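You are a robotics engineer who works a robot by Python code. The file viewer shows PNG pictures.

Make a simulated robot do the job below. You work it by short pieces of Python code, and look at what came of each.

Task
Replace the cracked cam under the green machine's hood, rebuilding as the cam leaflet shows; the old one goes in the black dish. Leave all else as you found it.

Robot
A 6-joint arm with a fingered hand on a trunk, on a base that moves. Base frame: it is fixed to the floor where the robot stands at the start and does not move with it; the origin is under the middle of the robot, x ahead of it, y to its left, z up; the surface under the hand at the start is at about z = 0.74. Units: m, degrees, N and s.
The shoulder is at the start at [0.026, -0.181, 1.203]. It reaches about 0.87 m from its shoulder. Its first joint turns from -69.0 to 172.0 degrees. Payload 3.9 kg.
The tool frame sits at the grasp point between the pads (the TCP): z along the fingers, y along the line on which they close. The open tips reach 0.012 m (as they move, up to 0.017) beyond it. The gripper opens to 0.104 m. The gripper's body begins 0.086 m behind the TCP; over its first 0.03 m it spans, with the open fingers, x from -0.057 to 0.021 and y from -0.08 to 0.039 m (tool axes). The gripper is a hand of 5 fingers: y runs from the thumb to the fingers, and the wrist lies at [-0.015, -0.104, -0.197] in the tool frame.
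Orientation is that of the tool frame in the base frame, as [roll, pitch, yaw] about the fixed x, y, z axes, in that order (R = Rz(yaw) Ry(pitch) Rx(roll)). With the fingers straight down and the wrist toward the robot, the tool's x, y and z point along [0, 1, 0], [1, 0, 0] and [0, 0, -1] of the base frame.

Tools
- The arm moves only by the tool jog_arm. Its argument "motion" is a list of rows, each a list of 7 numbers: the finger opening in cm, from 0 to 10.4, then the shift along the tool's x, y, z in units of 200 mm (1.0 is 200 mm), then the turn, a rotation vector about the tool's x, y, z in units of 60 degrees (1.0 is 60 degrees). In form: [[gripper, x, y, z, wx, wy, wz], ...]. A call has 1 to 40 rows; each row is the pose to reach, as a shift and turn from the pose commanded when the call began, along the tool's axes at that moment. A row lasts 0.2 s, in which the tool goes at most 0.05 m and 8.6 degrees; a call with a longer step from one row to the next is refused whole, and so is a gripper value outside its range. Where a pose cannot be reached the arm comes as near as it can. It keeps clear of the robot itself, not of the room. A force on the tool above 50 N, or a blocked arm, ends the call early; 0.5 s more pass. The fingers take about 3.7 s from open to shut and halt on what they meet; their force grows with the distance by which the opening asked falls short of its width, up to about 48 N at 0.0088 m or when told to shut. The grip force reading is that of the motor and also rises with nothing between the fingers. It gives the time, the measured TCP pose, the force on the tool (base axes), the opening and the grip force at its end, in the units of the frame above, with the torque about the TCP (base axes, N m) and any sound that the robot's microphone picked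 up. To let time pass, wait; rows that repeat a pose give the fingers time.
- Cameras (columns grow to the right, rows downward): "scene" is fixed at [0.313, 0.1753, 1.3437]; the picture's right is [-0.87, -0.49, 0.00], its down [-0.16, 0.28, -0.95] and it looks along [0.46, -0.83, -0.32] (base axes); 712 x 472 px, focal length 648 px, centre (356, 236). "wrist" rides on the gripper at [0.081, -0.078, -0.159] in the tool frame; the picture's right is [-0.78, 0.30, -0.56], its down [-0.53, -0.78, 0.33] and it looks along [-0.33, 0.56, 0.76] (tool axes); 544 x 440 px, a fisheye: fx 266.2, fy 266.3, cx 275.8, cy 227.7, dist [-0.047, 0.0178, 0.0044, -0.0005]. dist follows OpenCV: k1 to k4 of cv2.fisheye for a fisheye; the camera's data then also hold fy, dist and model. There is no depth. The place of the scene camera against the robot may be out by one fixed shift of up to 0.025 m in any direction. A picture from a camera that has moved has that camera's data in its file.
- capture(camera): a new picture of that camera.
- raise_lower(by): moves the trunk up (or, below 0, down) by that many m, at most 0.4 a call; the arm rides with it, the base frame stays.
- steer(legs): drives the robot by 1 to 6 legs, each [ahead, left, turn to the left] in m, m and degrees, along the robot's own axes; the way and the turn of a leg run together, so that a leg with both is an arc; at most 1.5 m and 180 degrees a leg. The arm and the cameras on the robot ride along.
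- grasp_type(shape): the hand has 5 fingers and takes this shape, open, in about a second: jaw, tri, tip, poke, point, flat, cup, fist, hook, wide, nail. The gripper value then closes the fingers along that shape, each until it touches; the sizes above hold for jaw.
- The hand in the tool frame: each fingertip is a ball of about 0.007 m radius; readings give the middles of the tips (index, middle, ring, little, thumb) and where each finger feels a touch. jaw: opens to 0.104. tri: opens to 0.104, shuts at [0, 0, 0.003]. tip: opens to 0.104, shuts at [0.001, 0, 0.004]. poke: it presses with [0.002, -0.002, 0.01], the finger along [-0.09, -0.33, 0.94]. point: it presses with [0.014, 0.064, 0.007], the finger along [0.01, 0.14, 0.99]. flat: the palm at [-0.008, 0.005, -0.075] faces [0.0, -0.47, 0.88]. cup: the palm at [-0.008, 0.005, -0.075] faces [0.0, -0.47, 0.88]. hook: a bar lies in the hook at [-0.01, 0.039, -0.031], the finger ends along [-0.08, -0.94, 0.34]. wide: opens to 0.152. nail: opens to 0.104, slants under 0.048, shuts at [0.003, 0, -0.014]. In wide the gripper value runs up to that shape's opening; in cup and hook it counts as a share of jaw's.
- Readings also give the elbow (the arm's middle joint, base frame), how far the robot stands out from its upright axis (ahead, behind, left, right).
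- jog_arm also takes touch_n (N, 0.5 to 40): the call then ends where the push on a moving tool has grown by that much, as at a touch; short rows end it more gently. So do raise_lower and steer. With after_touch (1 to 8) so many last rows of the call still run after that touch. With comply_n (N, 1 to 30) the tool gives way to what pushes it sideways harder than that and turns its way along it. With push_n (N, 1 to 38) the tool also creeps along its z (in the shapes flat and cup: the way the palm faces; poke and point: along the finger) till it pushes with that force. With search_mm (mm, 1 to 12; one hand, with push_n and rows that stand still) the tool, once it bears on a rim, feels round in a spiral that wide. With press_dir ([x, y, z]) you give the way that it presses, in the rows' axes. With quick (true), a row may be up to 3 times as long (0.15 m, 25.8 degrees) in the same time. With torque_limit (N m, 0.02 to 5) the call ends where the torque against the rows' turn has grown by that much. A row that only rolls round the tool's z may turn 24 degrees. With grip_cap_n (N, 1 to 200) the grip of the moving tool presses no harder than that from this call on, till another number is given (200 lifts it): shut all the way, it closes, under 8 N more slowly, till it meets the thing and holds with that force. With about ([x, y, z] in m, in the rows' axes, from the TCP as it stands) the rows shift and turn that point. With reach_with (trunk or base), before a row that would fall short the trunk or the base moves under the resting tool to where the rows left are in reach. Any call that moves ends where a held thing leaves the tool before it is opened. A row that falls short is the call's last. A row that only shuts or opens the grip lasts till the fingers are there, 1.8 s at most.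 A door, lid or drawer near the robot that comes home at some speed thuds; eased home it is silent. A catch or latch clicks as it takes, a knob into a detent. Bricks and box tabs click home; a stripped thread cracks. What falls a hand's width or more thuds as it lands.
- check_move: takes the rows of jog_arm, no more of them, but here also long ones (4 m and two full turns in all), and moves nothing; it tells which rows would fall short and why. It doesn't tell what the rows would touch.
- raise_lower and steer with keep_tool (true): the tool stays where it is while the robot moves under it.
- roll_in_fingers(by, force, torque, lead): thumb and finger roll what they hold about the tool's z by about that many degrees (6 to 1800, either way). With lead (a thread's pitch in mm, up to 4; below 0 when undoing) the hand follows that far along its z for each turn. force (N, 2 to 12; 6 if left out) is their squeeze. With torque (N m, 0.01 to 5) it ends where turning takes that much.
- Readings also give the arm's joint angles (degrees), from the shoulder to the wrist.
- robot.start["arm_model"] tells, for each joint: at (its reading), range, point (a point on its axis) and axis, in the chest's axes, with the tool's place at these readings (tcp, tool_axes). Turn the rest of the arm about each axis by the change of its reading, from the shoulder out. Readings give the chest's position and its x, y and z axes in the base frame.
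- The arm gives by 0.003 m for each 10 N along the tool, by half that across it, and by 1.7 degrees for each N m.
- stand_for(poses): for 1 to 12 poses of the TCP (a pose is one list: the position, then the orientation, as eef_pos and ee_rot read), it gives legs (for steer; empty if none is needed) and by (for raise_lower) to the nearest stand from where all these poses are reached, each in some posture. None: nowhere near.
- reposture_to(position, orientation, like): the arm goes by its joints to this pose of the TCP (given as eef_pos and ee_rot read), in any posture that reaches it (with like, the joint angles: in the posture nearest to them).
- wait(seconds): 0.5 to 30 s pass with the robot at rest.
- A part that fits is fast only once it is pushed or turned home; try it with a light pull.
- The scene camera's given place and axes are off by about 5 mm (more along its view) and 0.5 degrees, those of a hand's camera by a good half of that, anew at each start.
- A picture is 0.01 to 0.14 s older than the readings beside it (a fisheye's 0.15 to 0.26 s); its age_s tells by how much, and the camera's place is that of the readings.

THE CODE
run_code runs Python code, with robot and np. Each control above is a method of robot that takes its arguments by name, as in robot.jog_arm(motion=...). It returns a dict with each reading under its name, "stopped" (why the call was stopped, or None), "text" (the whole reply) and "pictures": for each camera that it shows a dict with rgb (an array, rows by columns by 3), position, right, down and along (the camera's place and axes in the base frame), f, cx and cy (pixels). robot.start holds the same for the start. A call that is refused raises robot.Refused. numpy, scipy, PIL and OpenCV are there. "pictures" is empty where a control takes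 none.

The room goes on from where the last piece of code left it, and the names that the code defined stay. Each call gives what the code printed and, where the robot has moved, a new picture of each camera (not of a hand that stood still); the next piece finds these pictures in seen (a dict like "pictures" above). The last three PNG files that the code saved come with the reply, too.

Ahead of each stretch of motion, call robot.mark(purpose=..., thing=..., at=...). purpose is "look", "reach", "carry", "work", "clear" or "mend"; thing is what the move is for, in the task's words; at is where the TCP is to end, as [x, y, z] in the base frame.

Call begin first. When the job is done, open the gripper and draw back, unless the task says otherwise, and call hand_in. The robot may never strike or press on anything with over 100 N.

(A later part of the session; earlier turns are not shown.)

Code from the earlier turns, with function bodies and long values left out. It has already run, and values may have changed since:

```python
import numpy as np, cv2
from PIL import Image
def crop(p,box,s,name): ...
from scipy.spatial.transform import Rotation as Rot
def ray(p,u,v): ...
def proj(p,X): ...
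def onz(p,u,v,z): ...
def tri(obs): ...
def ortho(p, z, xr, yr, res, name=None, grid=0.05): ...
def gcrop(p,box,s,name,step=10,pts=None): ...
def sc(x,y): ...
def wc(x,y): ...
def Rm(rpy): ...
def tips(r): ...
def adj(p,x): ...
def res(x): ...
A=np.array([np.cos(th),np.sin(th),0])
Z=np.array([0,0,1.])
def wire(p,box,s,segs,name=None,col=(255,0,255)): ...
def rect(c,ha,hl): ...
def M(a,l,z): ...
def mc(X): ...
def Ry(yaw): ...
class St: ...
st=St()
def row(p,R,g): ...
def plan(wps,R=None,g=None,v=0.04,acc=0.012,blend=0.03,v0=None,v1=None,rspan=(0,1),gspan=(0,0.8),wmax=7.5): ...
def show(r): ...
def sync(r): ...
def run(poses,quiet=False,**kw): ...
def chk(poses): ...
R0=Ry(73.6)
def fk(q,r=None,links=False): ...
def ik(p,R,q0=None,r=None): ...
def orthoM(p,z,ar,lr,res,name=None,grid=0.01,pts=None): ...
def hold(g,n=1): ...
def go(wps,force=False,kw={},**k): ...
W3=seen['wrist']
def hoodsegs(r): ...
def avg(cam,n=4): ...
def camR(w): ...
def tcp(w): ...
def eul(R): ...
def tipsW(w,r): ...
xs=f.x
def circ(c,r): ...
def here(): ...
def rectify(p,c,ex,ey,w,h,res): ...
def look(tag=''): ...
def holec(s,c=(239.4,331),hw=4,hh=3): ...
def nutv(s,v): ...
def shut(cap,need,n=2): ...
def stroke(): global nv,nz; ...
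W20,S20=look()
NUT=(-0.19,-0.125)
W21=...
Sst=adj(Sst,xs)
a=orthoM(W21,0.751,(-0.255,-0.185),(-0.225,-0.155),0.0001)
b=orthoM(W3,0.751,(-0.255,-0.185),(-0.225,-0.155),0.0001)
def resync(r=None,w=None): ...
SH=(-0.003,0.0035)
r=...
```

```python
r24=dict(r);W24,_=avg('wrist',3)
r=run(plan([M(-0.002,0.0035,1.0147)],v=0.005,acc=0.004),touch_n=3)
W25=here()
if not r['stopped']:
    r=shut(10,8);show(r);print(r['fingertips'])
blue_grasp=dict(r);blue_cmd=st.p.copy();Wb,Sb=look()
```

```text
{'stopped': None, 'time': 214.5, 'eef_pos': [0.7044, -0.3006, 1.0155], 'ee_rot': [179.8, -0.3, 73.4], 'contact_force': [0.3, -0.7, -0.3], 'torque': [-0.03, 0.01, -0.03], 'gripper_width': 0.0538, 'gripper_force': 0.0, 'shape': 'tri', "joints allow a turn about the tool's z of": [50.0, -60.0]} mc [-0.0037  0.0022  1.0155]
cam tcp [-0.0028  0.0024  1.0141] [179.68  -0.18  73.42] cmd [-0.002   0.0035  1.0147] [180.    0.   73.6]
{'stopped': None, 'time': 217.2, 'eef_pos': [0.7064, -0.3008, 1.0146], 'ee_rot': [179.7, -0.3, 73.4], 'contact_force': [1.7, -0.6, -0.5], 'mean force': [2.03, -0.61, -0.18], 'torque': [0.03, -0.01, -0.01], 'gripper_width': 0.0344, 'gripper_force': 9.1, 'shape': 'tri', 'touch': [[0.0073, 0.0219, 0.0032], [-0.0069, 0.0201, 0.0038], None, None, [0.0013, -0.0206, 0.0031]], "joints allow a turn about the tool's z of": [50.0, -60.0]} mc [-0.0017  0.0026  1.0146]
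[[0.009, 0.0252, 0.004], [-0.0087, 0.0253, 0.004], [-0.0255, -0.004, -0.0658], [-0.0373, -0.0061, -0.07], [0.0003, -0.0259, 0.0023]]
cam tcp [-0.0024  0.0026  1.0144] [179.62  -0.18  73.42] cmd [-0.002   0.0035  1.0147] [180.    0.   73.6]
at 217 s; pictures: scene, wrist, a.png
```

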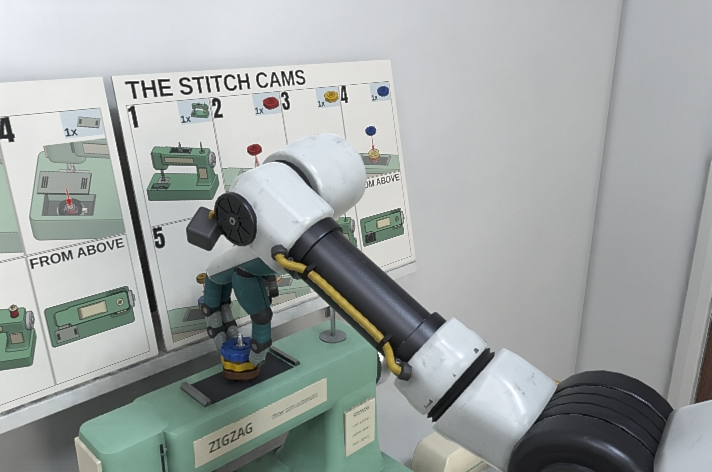

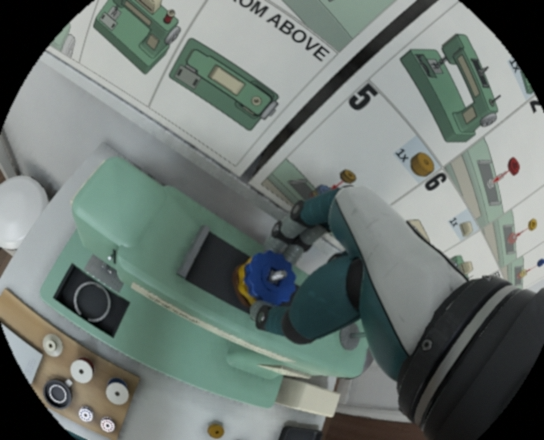

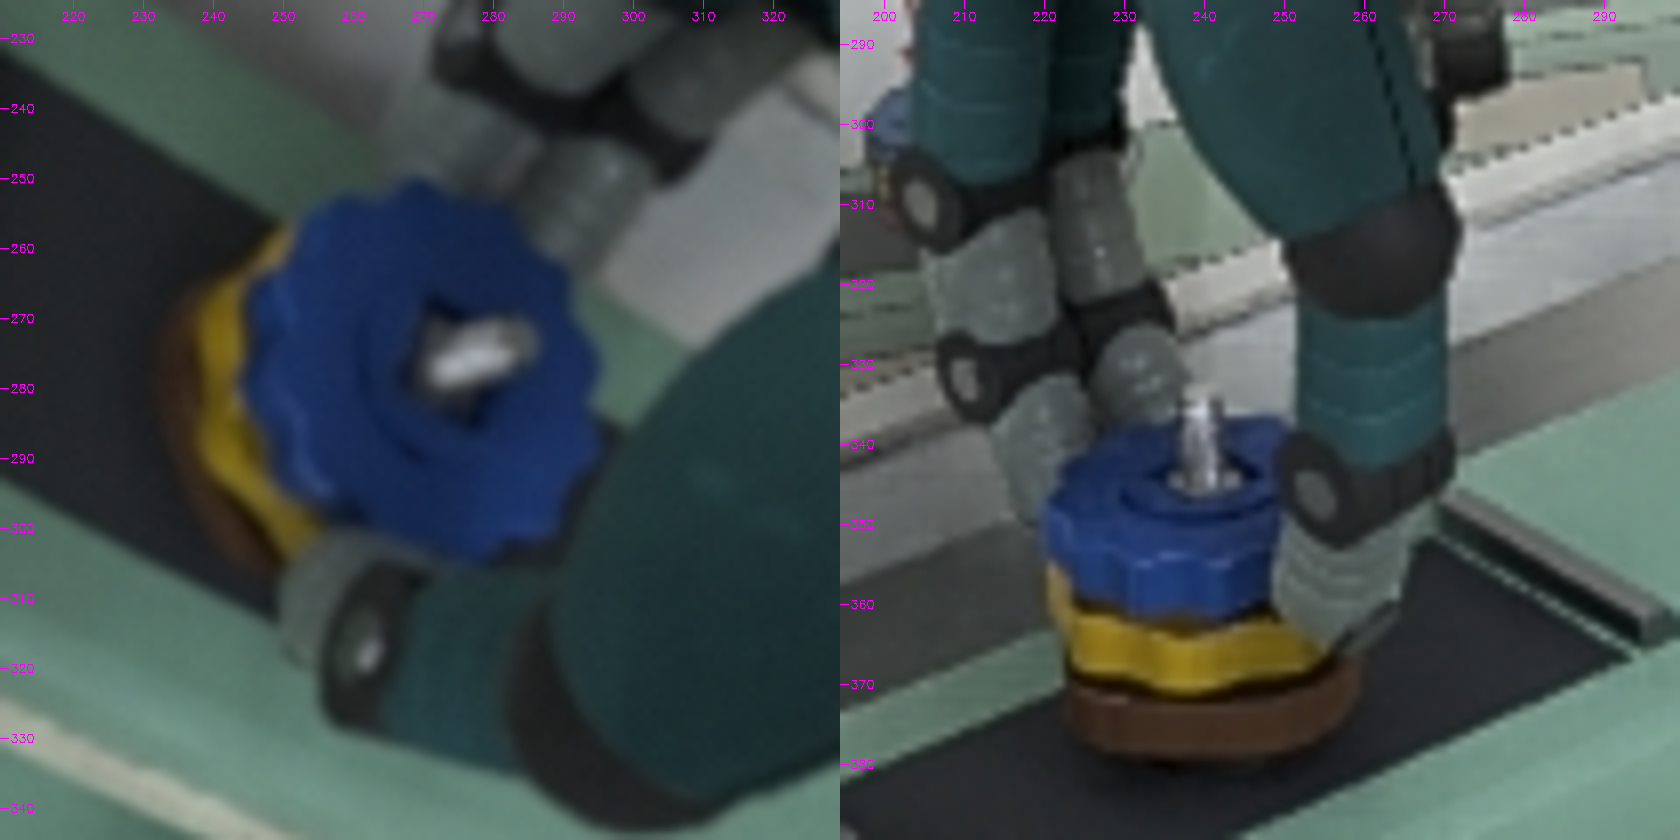

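```python
BLUE=(-0.215,-0.072)
robot.mark(purpose='carry',thing='blue cam',at=list(M(*BLUE,0.752)))
r=run(plan([st.p+A*0.0006+Z*0.002,st.p+A*0.0006+Z*0.04],v=0.005,acc=0.0015,v1=0.005),touch_n=7)
Wb2,Sb2=look();blue_up=dict(r)
```

```text
{'stopped': None, 'time': 219.7, 'eef_pos': [0.7055, -0.301, 1.0553], 'ee_rot': [179.8, -0.3, 73.4], 'contact_force': [-0.5, 0.5, -0.5], 'torque': [0.0, 0.05, -0.01], 'gripper_width': 0.0333, 'gripper_force': 7.5, 'shape': 'tri', 'touch': [[0.0073, 0.0201, 0.0038], [-0.008, 0.0194, 0.0033], None, None, [0.0014, -0.0229, 0.0033]], "joints allow a turn about the tool's z of": [50.0, -50.0]} mc [-0.0025  0.0021  1.0553]
cam tcp [-0.003   0.0011  1.0565] [179.71  -0.15  73.38] cmd [-0.0014  0.0035  1.0547] [180.    0.   73.6]
at 220 s; pictures: scene, wrist, a.png
```

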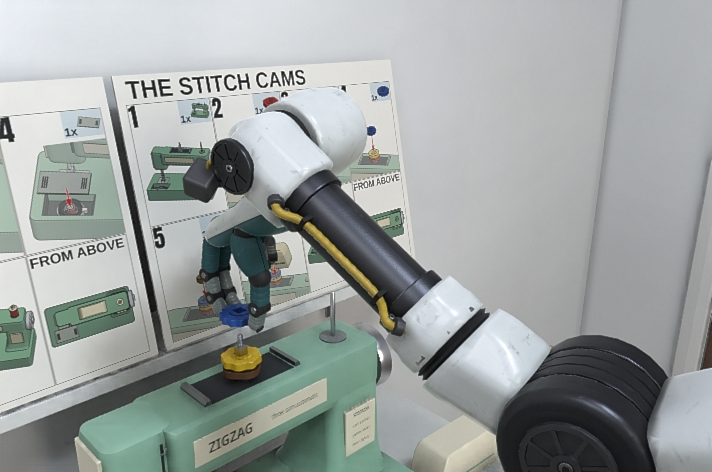

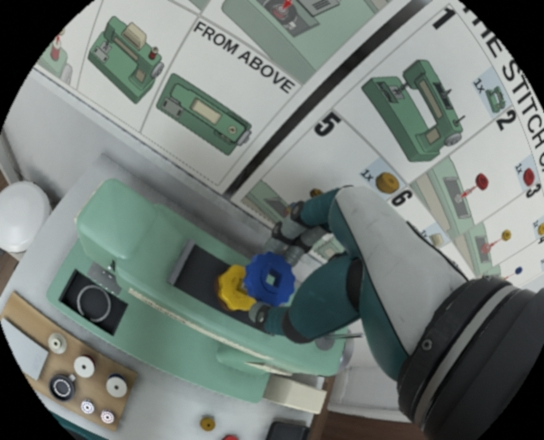

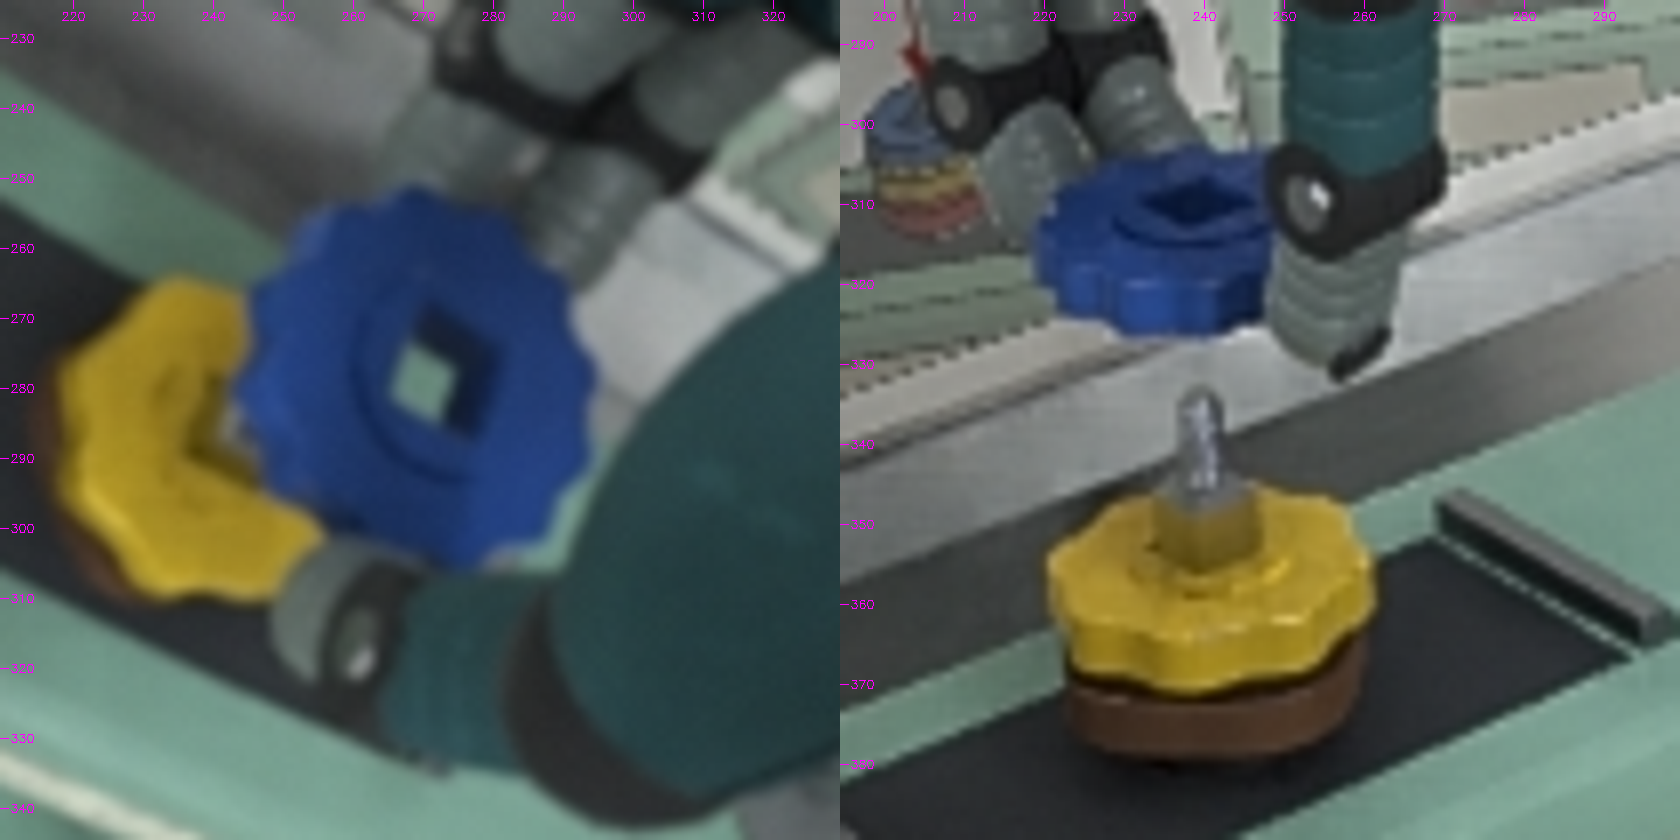

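```python
def to_table(a,l,R=None,z=0.766):
    r=go([M(-0.12,l*0.55,st.p[2]),M(a,l,0.92),M(a,l,z)],R=R0 if R is None else R,blend=[0.06,0.08],rspan=(0,0.8))
    if r and not r['stopped']:
        r=run(plan([M(a,l,0.745)],v=0.002,acc=0.002),touch_n=2)
    return r
r=to_table(*BLUE)
W26=here();gcrop(W26,(210,225,330,345),7,'a.png')
```

```text
{'stopped': None, 'time': 222.9, 'eef_pos': [0.478, -0.3132, 0.7652], 'ee_rot': [179.8, -0.3, 73.4], 'contact_force': [0.4, -0.4, -0.3], 'torque': [0.0, 0.02, 0.0], 'gripper_width': 0.0362, 'gripper_force': 6.9, 'shape': 'tri', 'touch': [[0.0067, 0.0205, 0.0037], [-0.0083, 0.0194, 0.0041], None, None, [0.0009, -0.0199, 0.0026]], "joints allow a turn about the tool's z of": [110.0, -120.0]} mc [-0.2173 -0.0738  0.7652]
{'stopped': "stopped in row 9: the force on the tool changed by as much as was asked; the commanded pose now lies on the row's line, as far along as the tool got", 'time': 225.3, 'eef_pos': [0.4807, -0.3133, 0.7524], 'ee_rot': [179.7, -0.3, 73.4], 'contact_force': [-0.5, 0.1, 0.1], 'torque': [0.02, -0.03, 0.03], 'gripper_width': 0.0365, 'gripper_force': 7.1, 'shape': 'tri', 'touch': [[0.0071, 0.0201, 0.0041], [-0.0083, 0.0187, 0.0038], None, None, [0.0015, -0.022, 0.0025]], "joints allow a turn about the tool's z of": [110.0, -130.0], 'stopped in row 9': "the force on the tool changed by as much as was asked; the commanded pose now lies on the row's line, as far along as the tool got"} mc [-0.2147 -0.0731  0.7524]
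cam tcp [-0.2142 -0.0712  0.7515] [179.73  -0.15  73.44] cmd [-0.2147 -0.0731  0.7524] [179.7  -0.3  73.4]
at 225 s; pictures: scene, wrist, a.png
```

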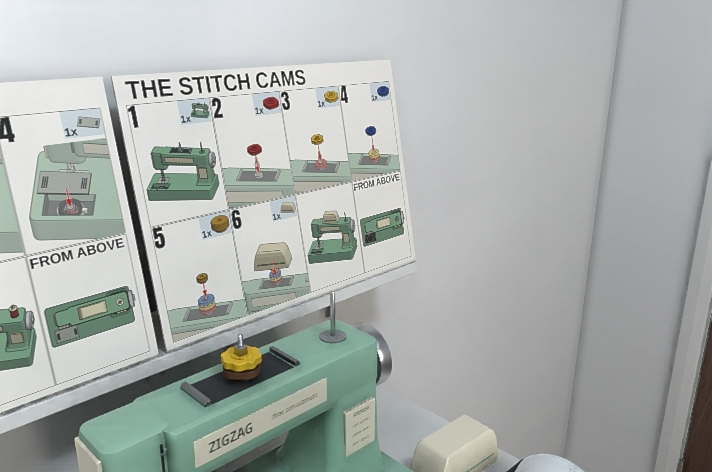

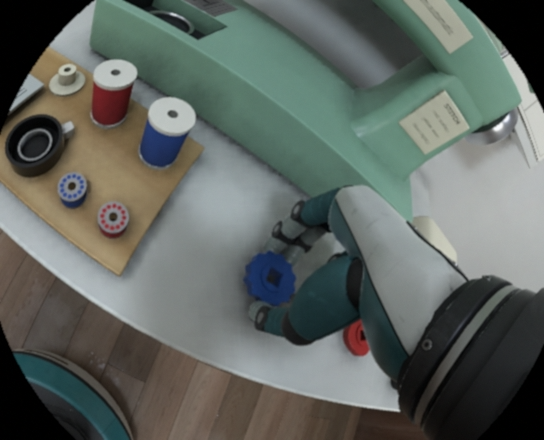

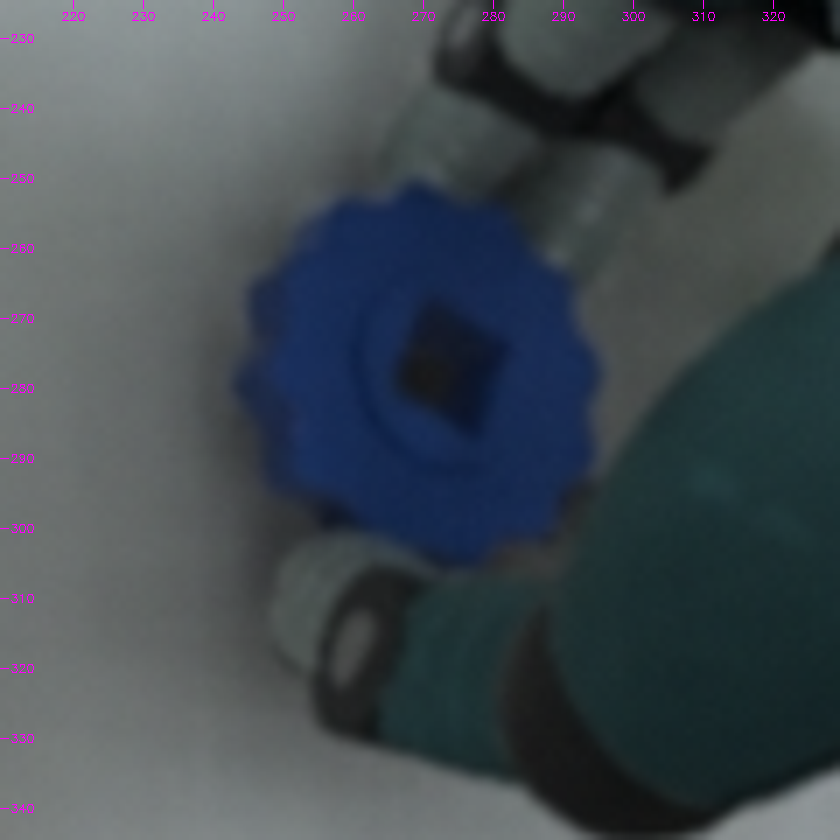

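```python
blue_place=dict(r);resync(w=W26);blue_tab=st.p.copy()
robot.mark(purpose='clear',thing='blue cam',at=list(st.p+Z*0.05))
r=run(hold(5.4,1),quiet=True);print(r['gripper_width'],r.get('heard'))
W27,_=avg('wrist',3);gcrop(W27,(210,225,330,345),7,'c.png')
def to_shaft(z,g=None,R=None,sh=None,zc=1.055):
    sh=sh or SH;a,l,_=mc(st.p)
    return go([M(a,l,0.92),M(-0.12,l*0.55,zc+0.002),M(*sh,zc)]+([M(*sh,z)] if z<zc else []),R=R0 if R is None else R,g=g,blend=[0.08,0.05,0.015],gspan=(0,1),rspan=(0.1,0.85))
SH=(-0.002,0.003)
robot.mark(purpose='reach',thing='yellow cam',at=list(M(*SH,1.004)))
r=to_shaft(1.025)
W28,S28=look();r28=dict(r)
```

```text
resync [-0.2144 -0.0722  0.7519] [179.72  -0.22  73.42]
0.0547 None
{'stopped': None, 'time': 230.2, 'eef_pos': [0.7081, -0.299, 1.0227], 'ee_rot': [-179.9, 0.2, 73.6], 'contact_force': [-0.4, -0.1, 0.0], 'torque': [0.01, 0.03, 0.01], 'gripper_width': 0.0547, 'gripper_force': 0.1, 'shape': 'tri', "joints allow a turn about the tool's z of": [50.0, -50.0]} mc [-0.0006  0.0048  1.0227]
cam tcp [-0.0011  0.0036  1.0235] [180.16   0.14  73.61] cmd [-0.002  0.003  1.025] [180.    0.   73.6]
at 230 s; pictures: scene, wrist, c.png, a.png
```

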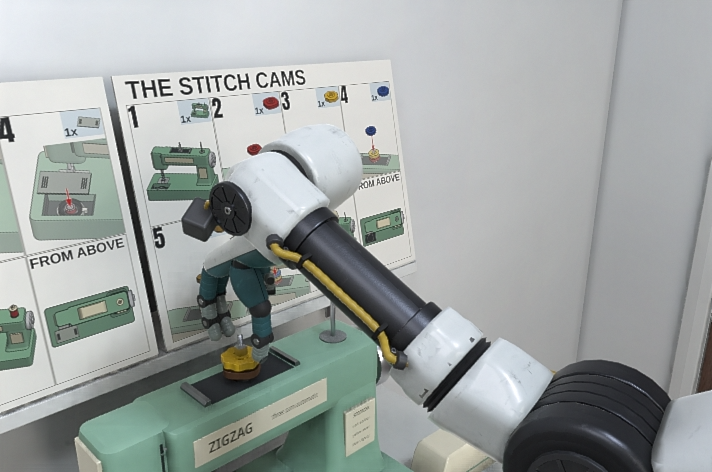

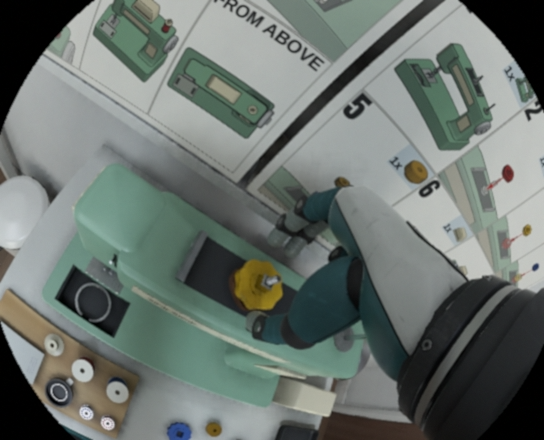

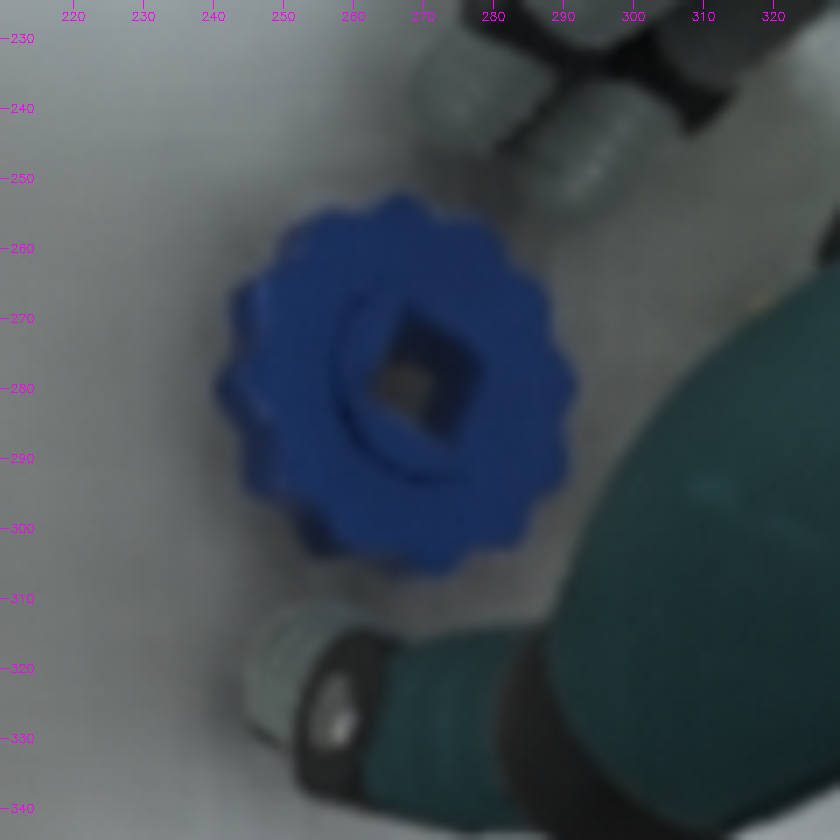

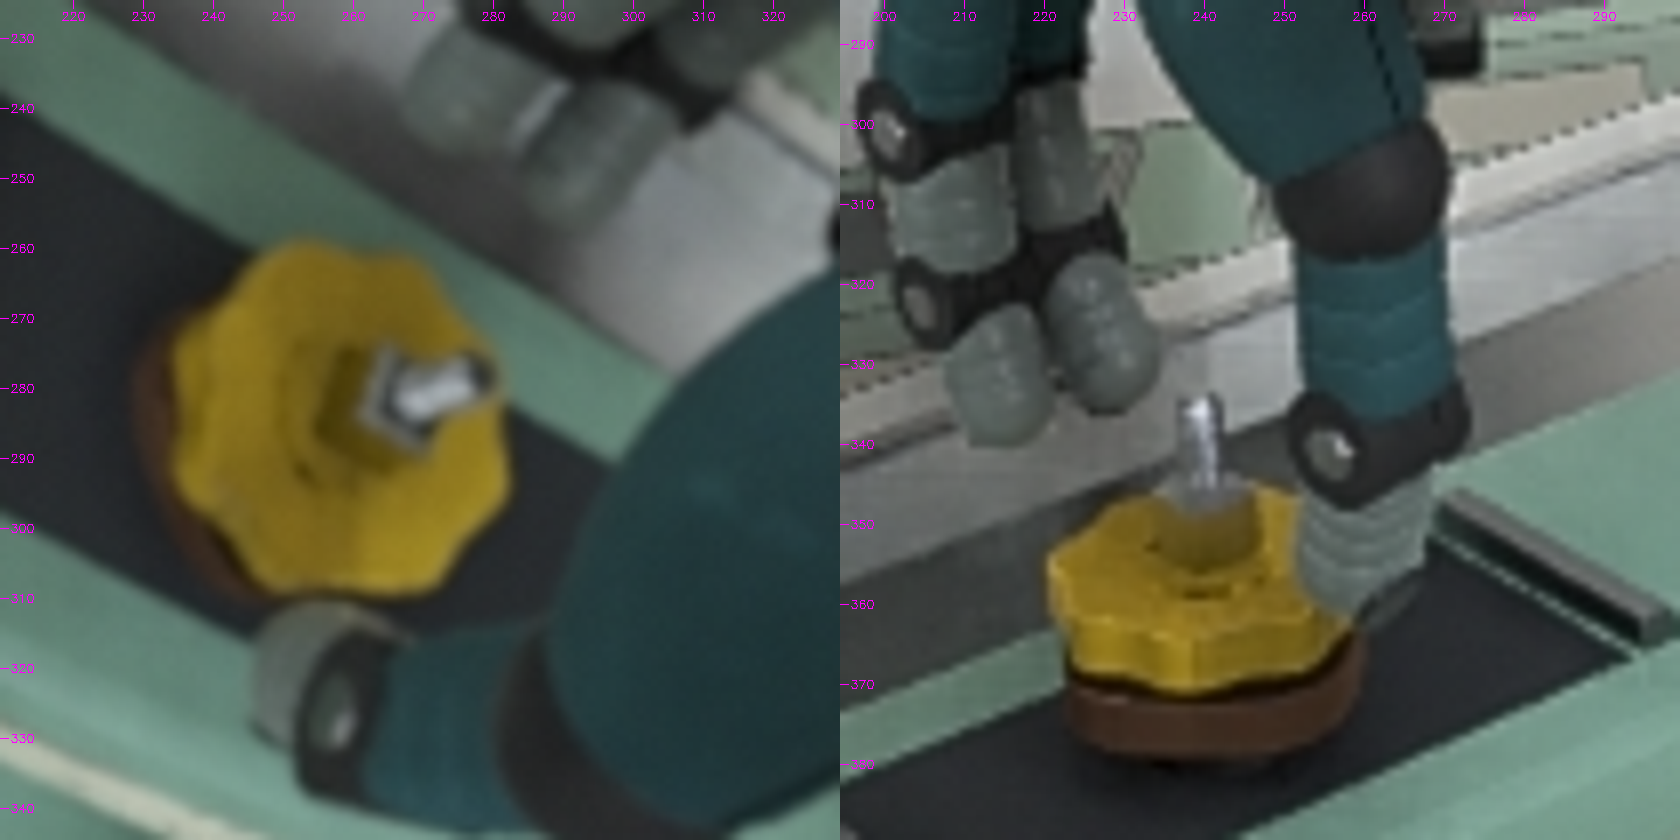

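```python
resync(w=W28);st.R=R0
r=run(plan([M(-0.0022,0.0035,1.0038)],v=0.005,acc=0.004),touch_n=3)
if not r['stopped']:
    r=shut(10,7);show(r);print(r['fingertips'])
yel_grasp=dict(r);yel_cmd=st.p.copy();Wy,Sy=look()
```

```text
resync [-0.0008  0.0042  1.0231] [180.13   0.17  73.61]
{'stopped': None, 'time': 231.7, 'eef_pos': [0.7048, -0.3, 1.0033], 'ee_rot': [-179.9, 0.2, 73.6], 'contact_force': [0.3, 0.3, -0.1], 'torque': [0.0, 0.02, -0.02], 'gripper_width': 0.0547, 'gripper_force': 0.0, 'shape': 'tri', "joints allow a turn about the tool's z of": [50.0, -50.0]} mc [-0.0035  0.0029  1.0033]
{'stopped': None, 'time': 233.4, 'eef_pos': [0.7052, -0.3001, 1.0034], 'ee_rot': [-180.0, 0.2, 73.6], 'contact_force': [0.3, -0.2, 0.6], 'mean force': [1.06, -0.51, -0.07], 'torque': [-0.01, -0.04, 0.0], 'gripper_width': 0.0344, 'gripper_force': 9.8, 'shape': 'tri', 'touch': [[0.0074, 0.0197, 0.0037], [-0.008, 0.0183, 0.0041], None, None, [0.0003, -0.0207, 0.0028]], "joints allow a turn about the tool's z of": [50.0, -50.0]} mc [-0.0031  0.0029  1.0034]
[[0.0092, 0.024, 0.0044], [-0.0094, 0.0244, 0.0036], [-0.0245, -0.0066, -0.0619], [-0.0361, -0.0066, -0.0678], [-0.0001, -0.0258, 0.003]]
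cam tcp [-0.0034  0.0025  1.0039] [180.09   0.14  73.49] cmd [-0.0022  0.0035  1.0038] [180.    0.   73.6]
at 233 s; pictures: scene, wrist, a.png
```

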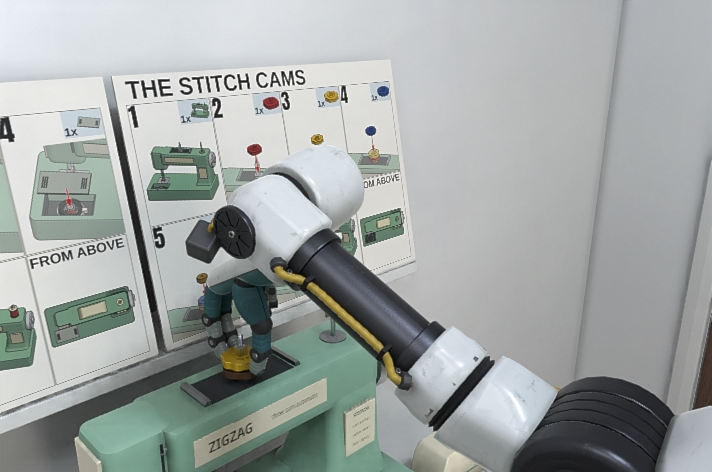

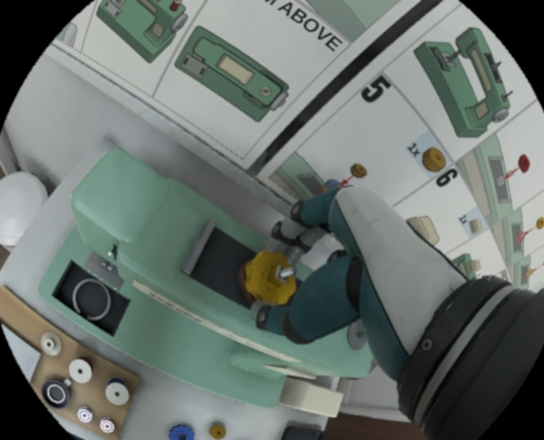

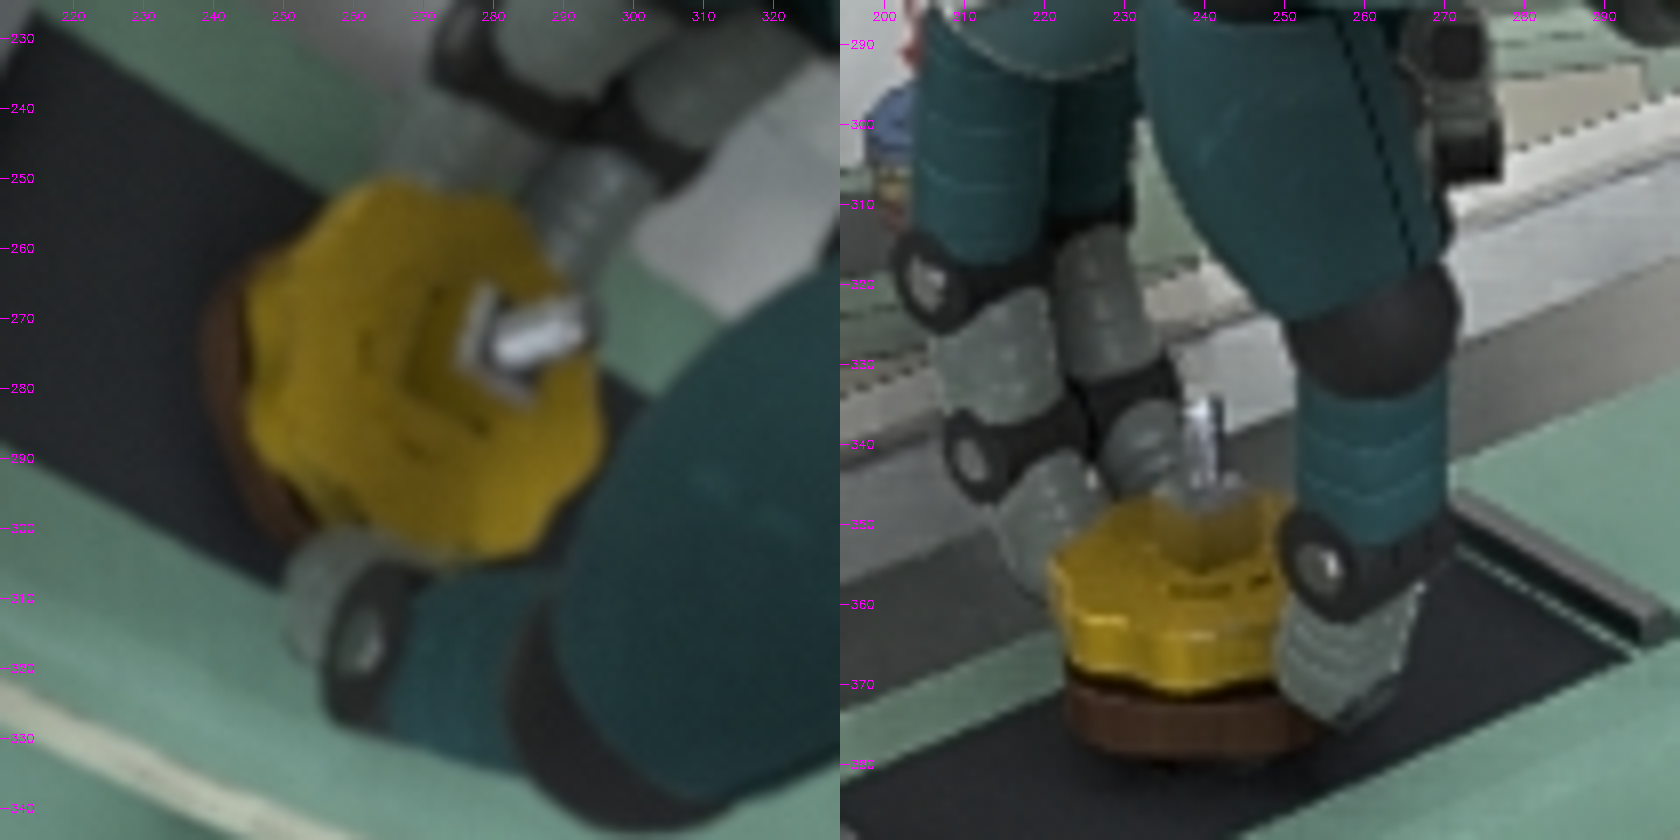

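```python
YEL=(-0.205,-0.018)
robot.mark(purpose='carry',thing='yellow cam',at=list(M(*YEL,0.752)))
r=run(plan([st.p+A*0.0003+Z*0.002,st.p+A*0.0003+Z*0.051],v=0.005,acc=0.0015,v1=0.005),touch_n=7)
Wy2,Sy2=look();yel_up=dict(r)
```

```text
{'stopped': None, 'time': 236.2, 'eef_pos': [0.7061, -0.3012, 1.0557], 'ee_rot': [-179.9, 0.2, 73.6], 'contact_force': [0.2, -0.5, 0.1], 'torque': [-0.01, 0.02, 0.02], 'gripper_width': 0.0332, 'gripper_force': 7.0, 'shape': 'tri', 'touch': [[0.0071, 0.0189, 0.0052], [-0.0066, 0.0172, 0.0039], None, None, [0.0018, -0.0211, 0.003]], "joints allow a turn about the tool's z of": [50.0, -50.0]} mc [-0.0019  0.0021  1.0557]
cam tcp [-0.0031  0.0028  1.0558] [180.04   0.1   73.51] cmd [-0.0019  0.0035  1.0548] [180.    0.   73.6]
at 236 s; pictures: scene, wrist, a.png
```

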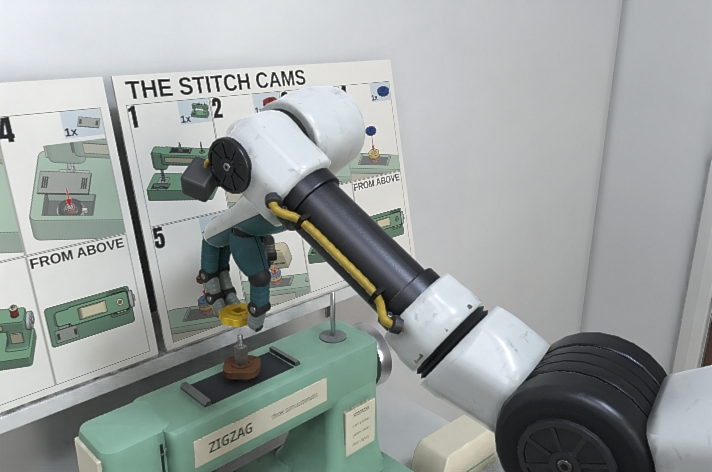

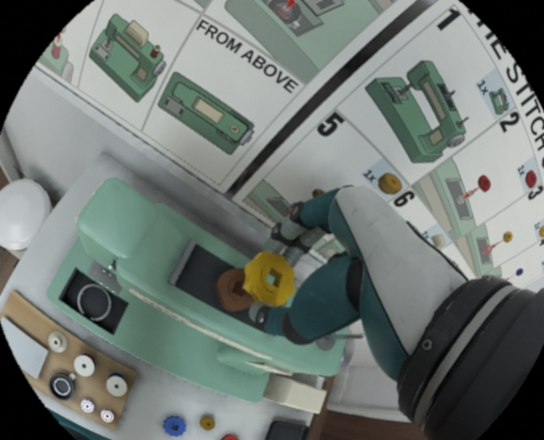

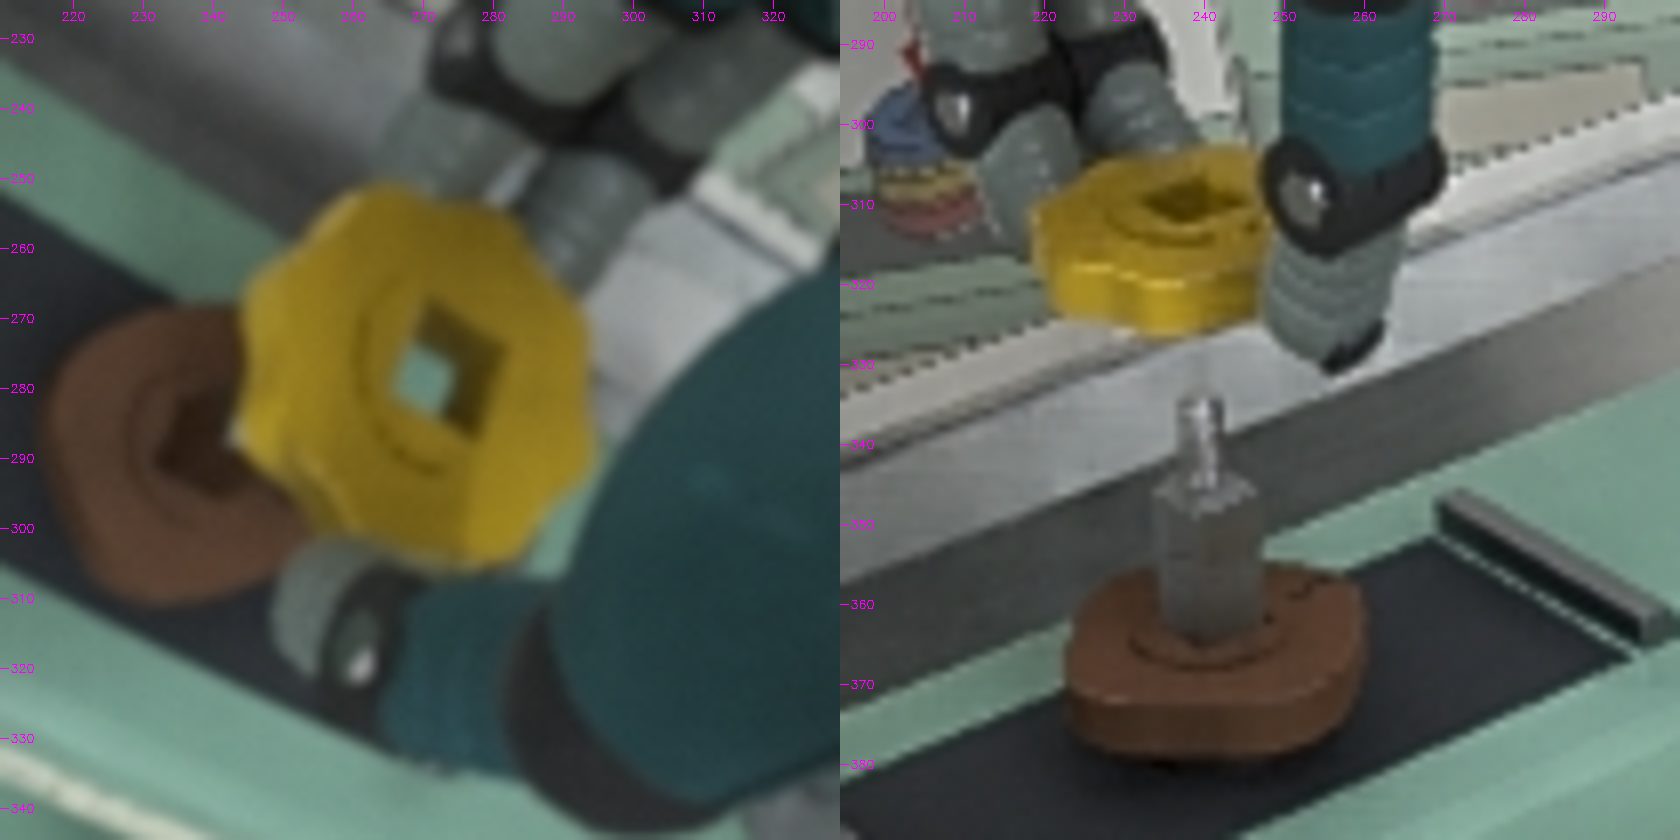

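```python
r=to_table(*YEL)
if r:
    W29=here();gcrop(W29,(210,225,330,345),7,'a.png')
```

```text
{'stopped': None, 'time': 240.1, 'eef_pos': [0.5034, -0.262, 0.7664], 'ee_rot': [-180.0, 0.2, 73.6], 'contact_force': [-0.4, -0.3, 0.1], 'torque': [0.0, 0.01, 0.0], 'gripper_width': 0.0355, 'gripper_force': 6.6, 'shape': 'tri', 'touch': [[0.0067, 0.0181, 0.0044], [-0.007, 0.0181, 0.0034], None, None, [0.0023, -0.0206, 0.0029]], "joints allow a turn about the tool's z of": [110.0, -120.0]} mc [-0.2074 -0.0175  0.7664]
{'stopped': "stopped in row 10: the force on the tool changed by as much as was asked; the commanded pose now lies on the row's line, as far along as the tool got", 'time': 242.5, 'eef_pos': [0.5048, -0.2633, 0.7519], 'ee_rot': [-180.0, 0.2, 73.6], 'contact_force': [0.6, 0.2, 0.1], 'torque': [0.0, -0.03, -0.01], 'gripper_width': 0.0335, 'gripper_force': 8.7, 'shape': 'tri', 'touch': [[0.007, 0.0196, 0.0031], [-0.0058, 0.0189, 0.0033], None, None, [0.0023, -0.0209, 0.0029]], "joints allow a turn about the tool's z of": [120.0, -130.0], 'stopped in row 10': "the force on the tool changed by as much as was asked; the commanded pose now lies on the row's line, as far along as the tool got"} mc [-0.2057 -0.0184  0.7519]
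cam tcp [-0.2054 -0.0187  0.7517] [180.04   0.01  73.53] cmd [-0.2057 -0.0184  0.7519] [180.    0.2  73.6]
at 243 s; pictures: scene, wrist, a.png
```

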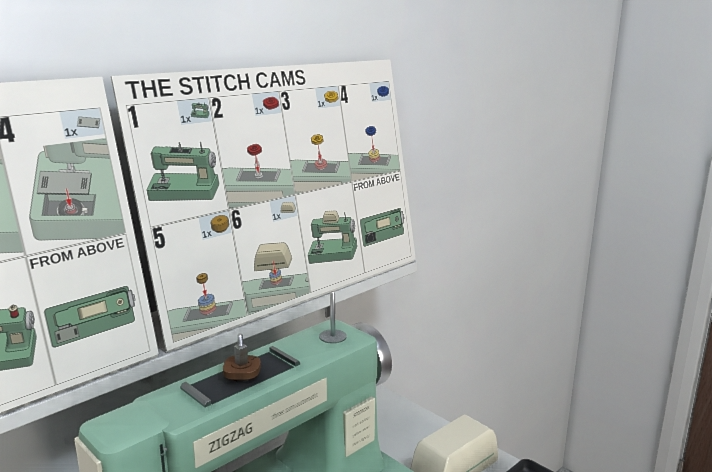

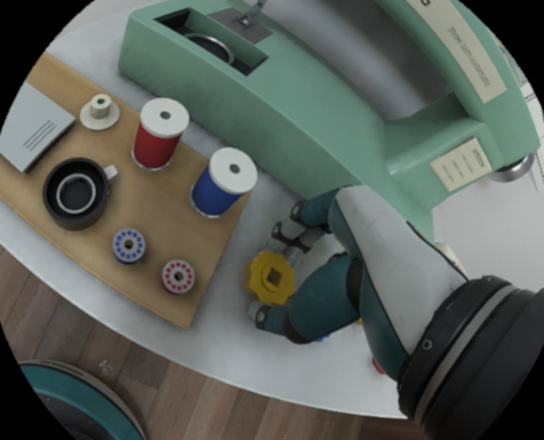

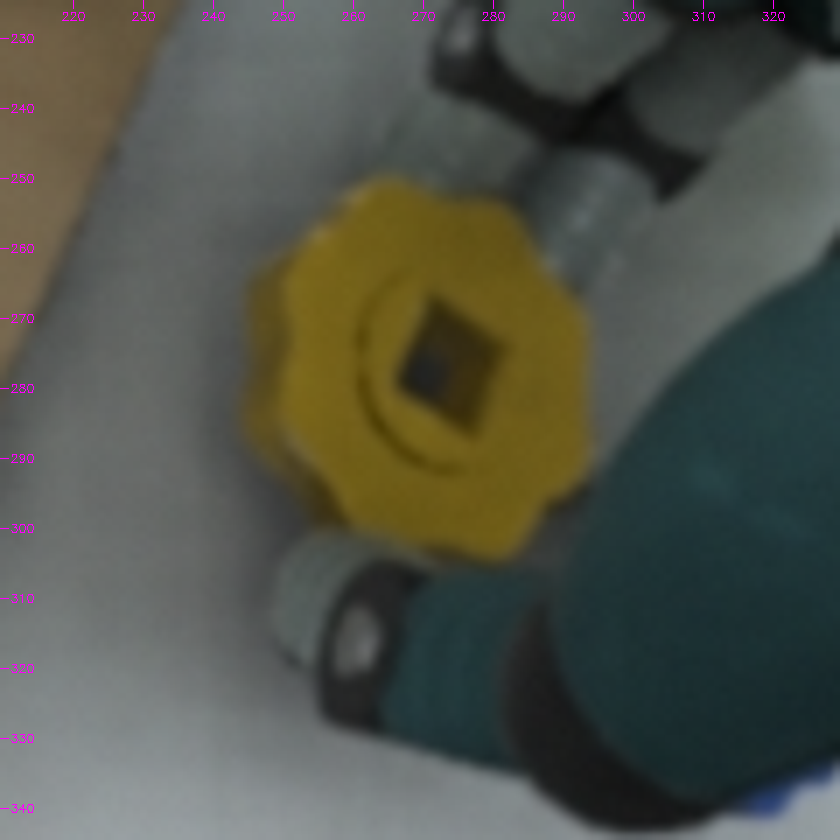

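```python
yel_place=dict(r);resync(w=W29);yel_tab=st.p.copy();Sold,_=avg('scene',6)
robot.mark(purpose='clear',thing='yellow cam',at=list(st.p+Z*0.05))
r=run(hold(5.4,1),quiet=True);print(r['gripper_width'],r.get('heard'))
W30,_=avg('wrist',3);gcrop(W30,(210,225,330,345),7,'c.png')
robot.mark(purpose='reach',thing='cracked cam',at=list(M(*SH,0.993)))
r=to_shaft(1.013)
W31,S31=look();r31=dict(r)
```

```text
resync [-0.2056 -0.0185  0.7518] [180.02   0.11  73.56]
0.0542 None
{'stopped': None, 'time': 247.6, 'eef_pos': [0.7071, -0.3006, 1.0124], 'ee_rot': [-179.9, 0.2, 73.6], 'contact_force': [-0.3, 0.6, 0.5], 'torque': [-0.04, -0.01, 0.02], 'gripper_width': 0.0542, 'gripper_force': 0.0, 'shape': 'tri', "joints allow a turn about the tool's z of": [50.0, -50.0]} mc [-0.0011  0.003   1.0124]
cam tcp [-0.0007  0.0049  1.013 ] [180.11   0.08  73.55] cmd [-0.002  0.003  1.013] [180.    0.   73.6]
at 248 s; pictures: scene, wrist, c.png, a.png
```

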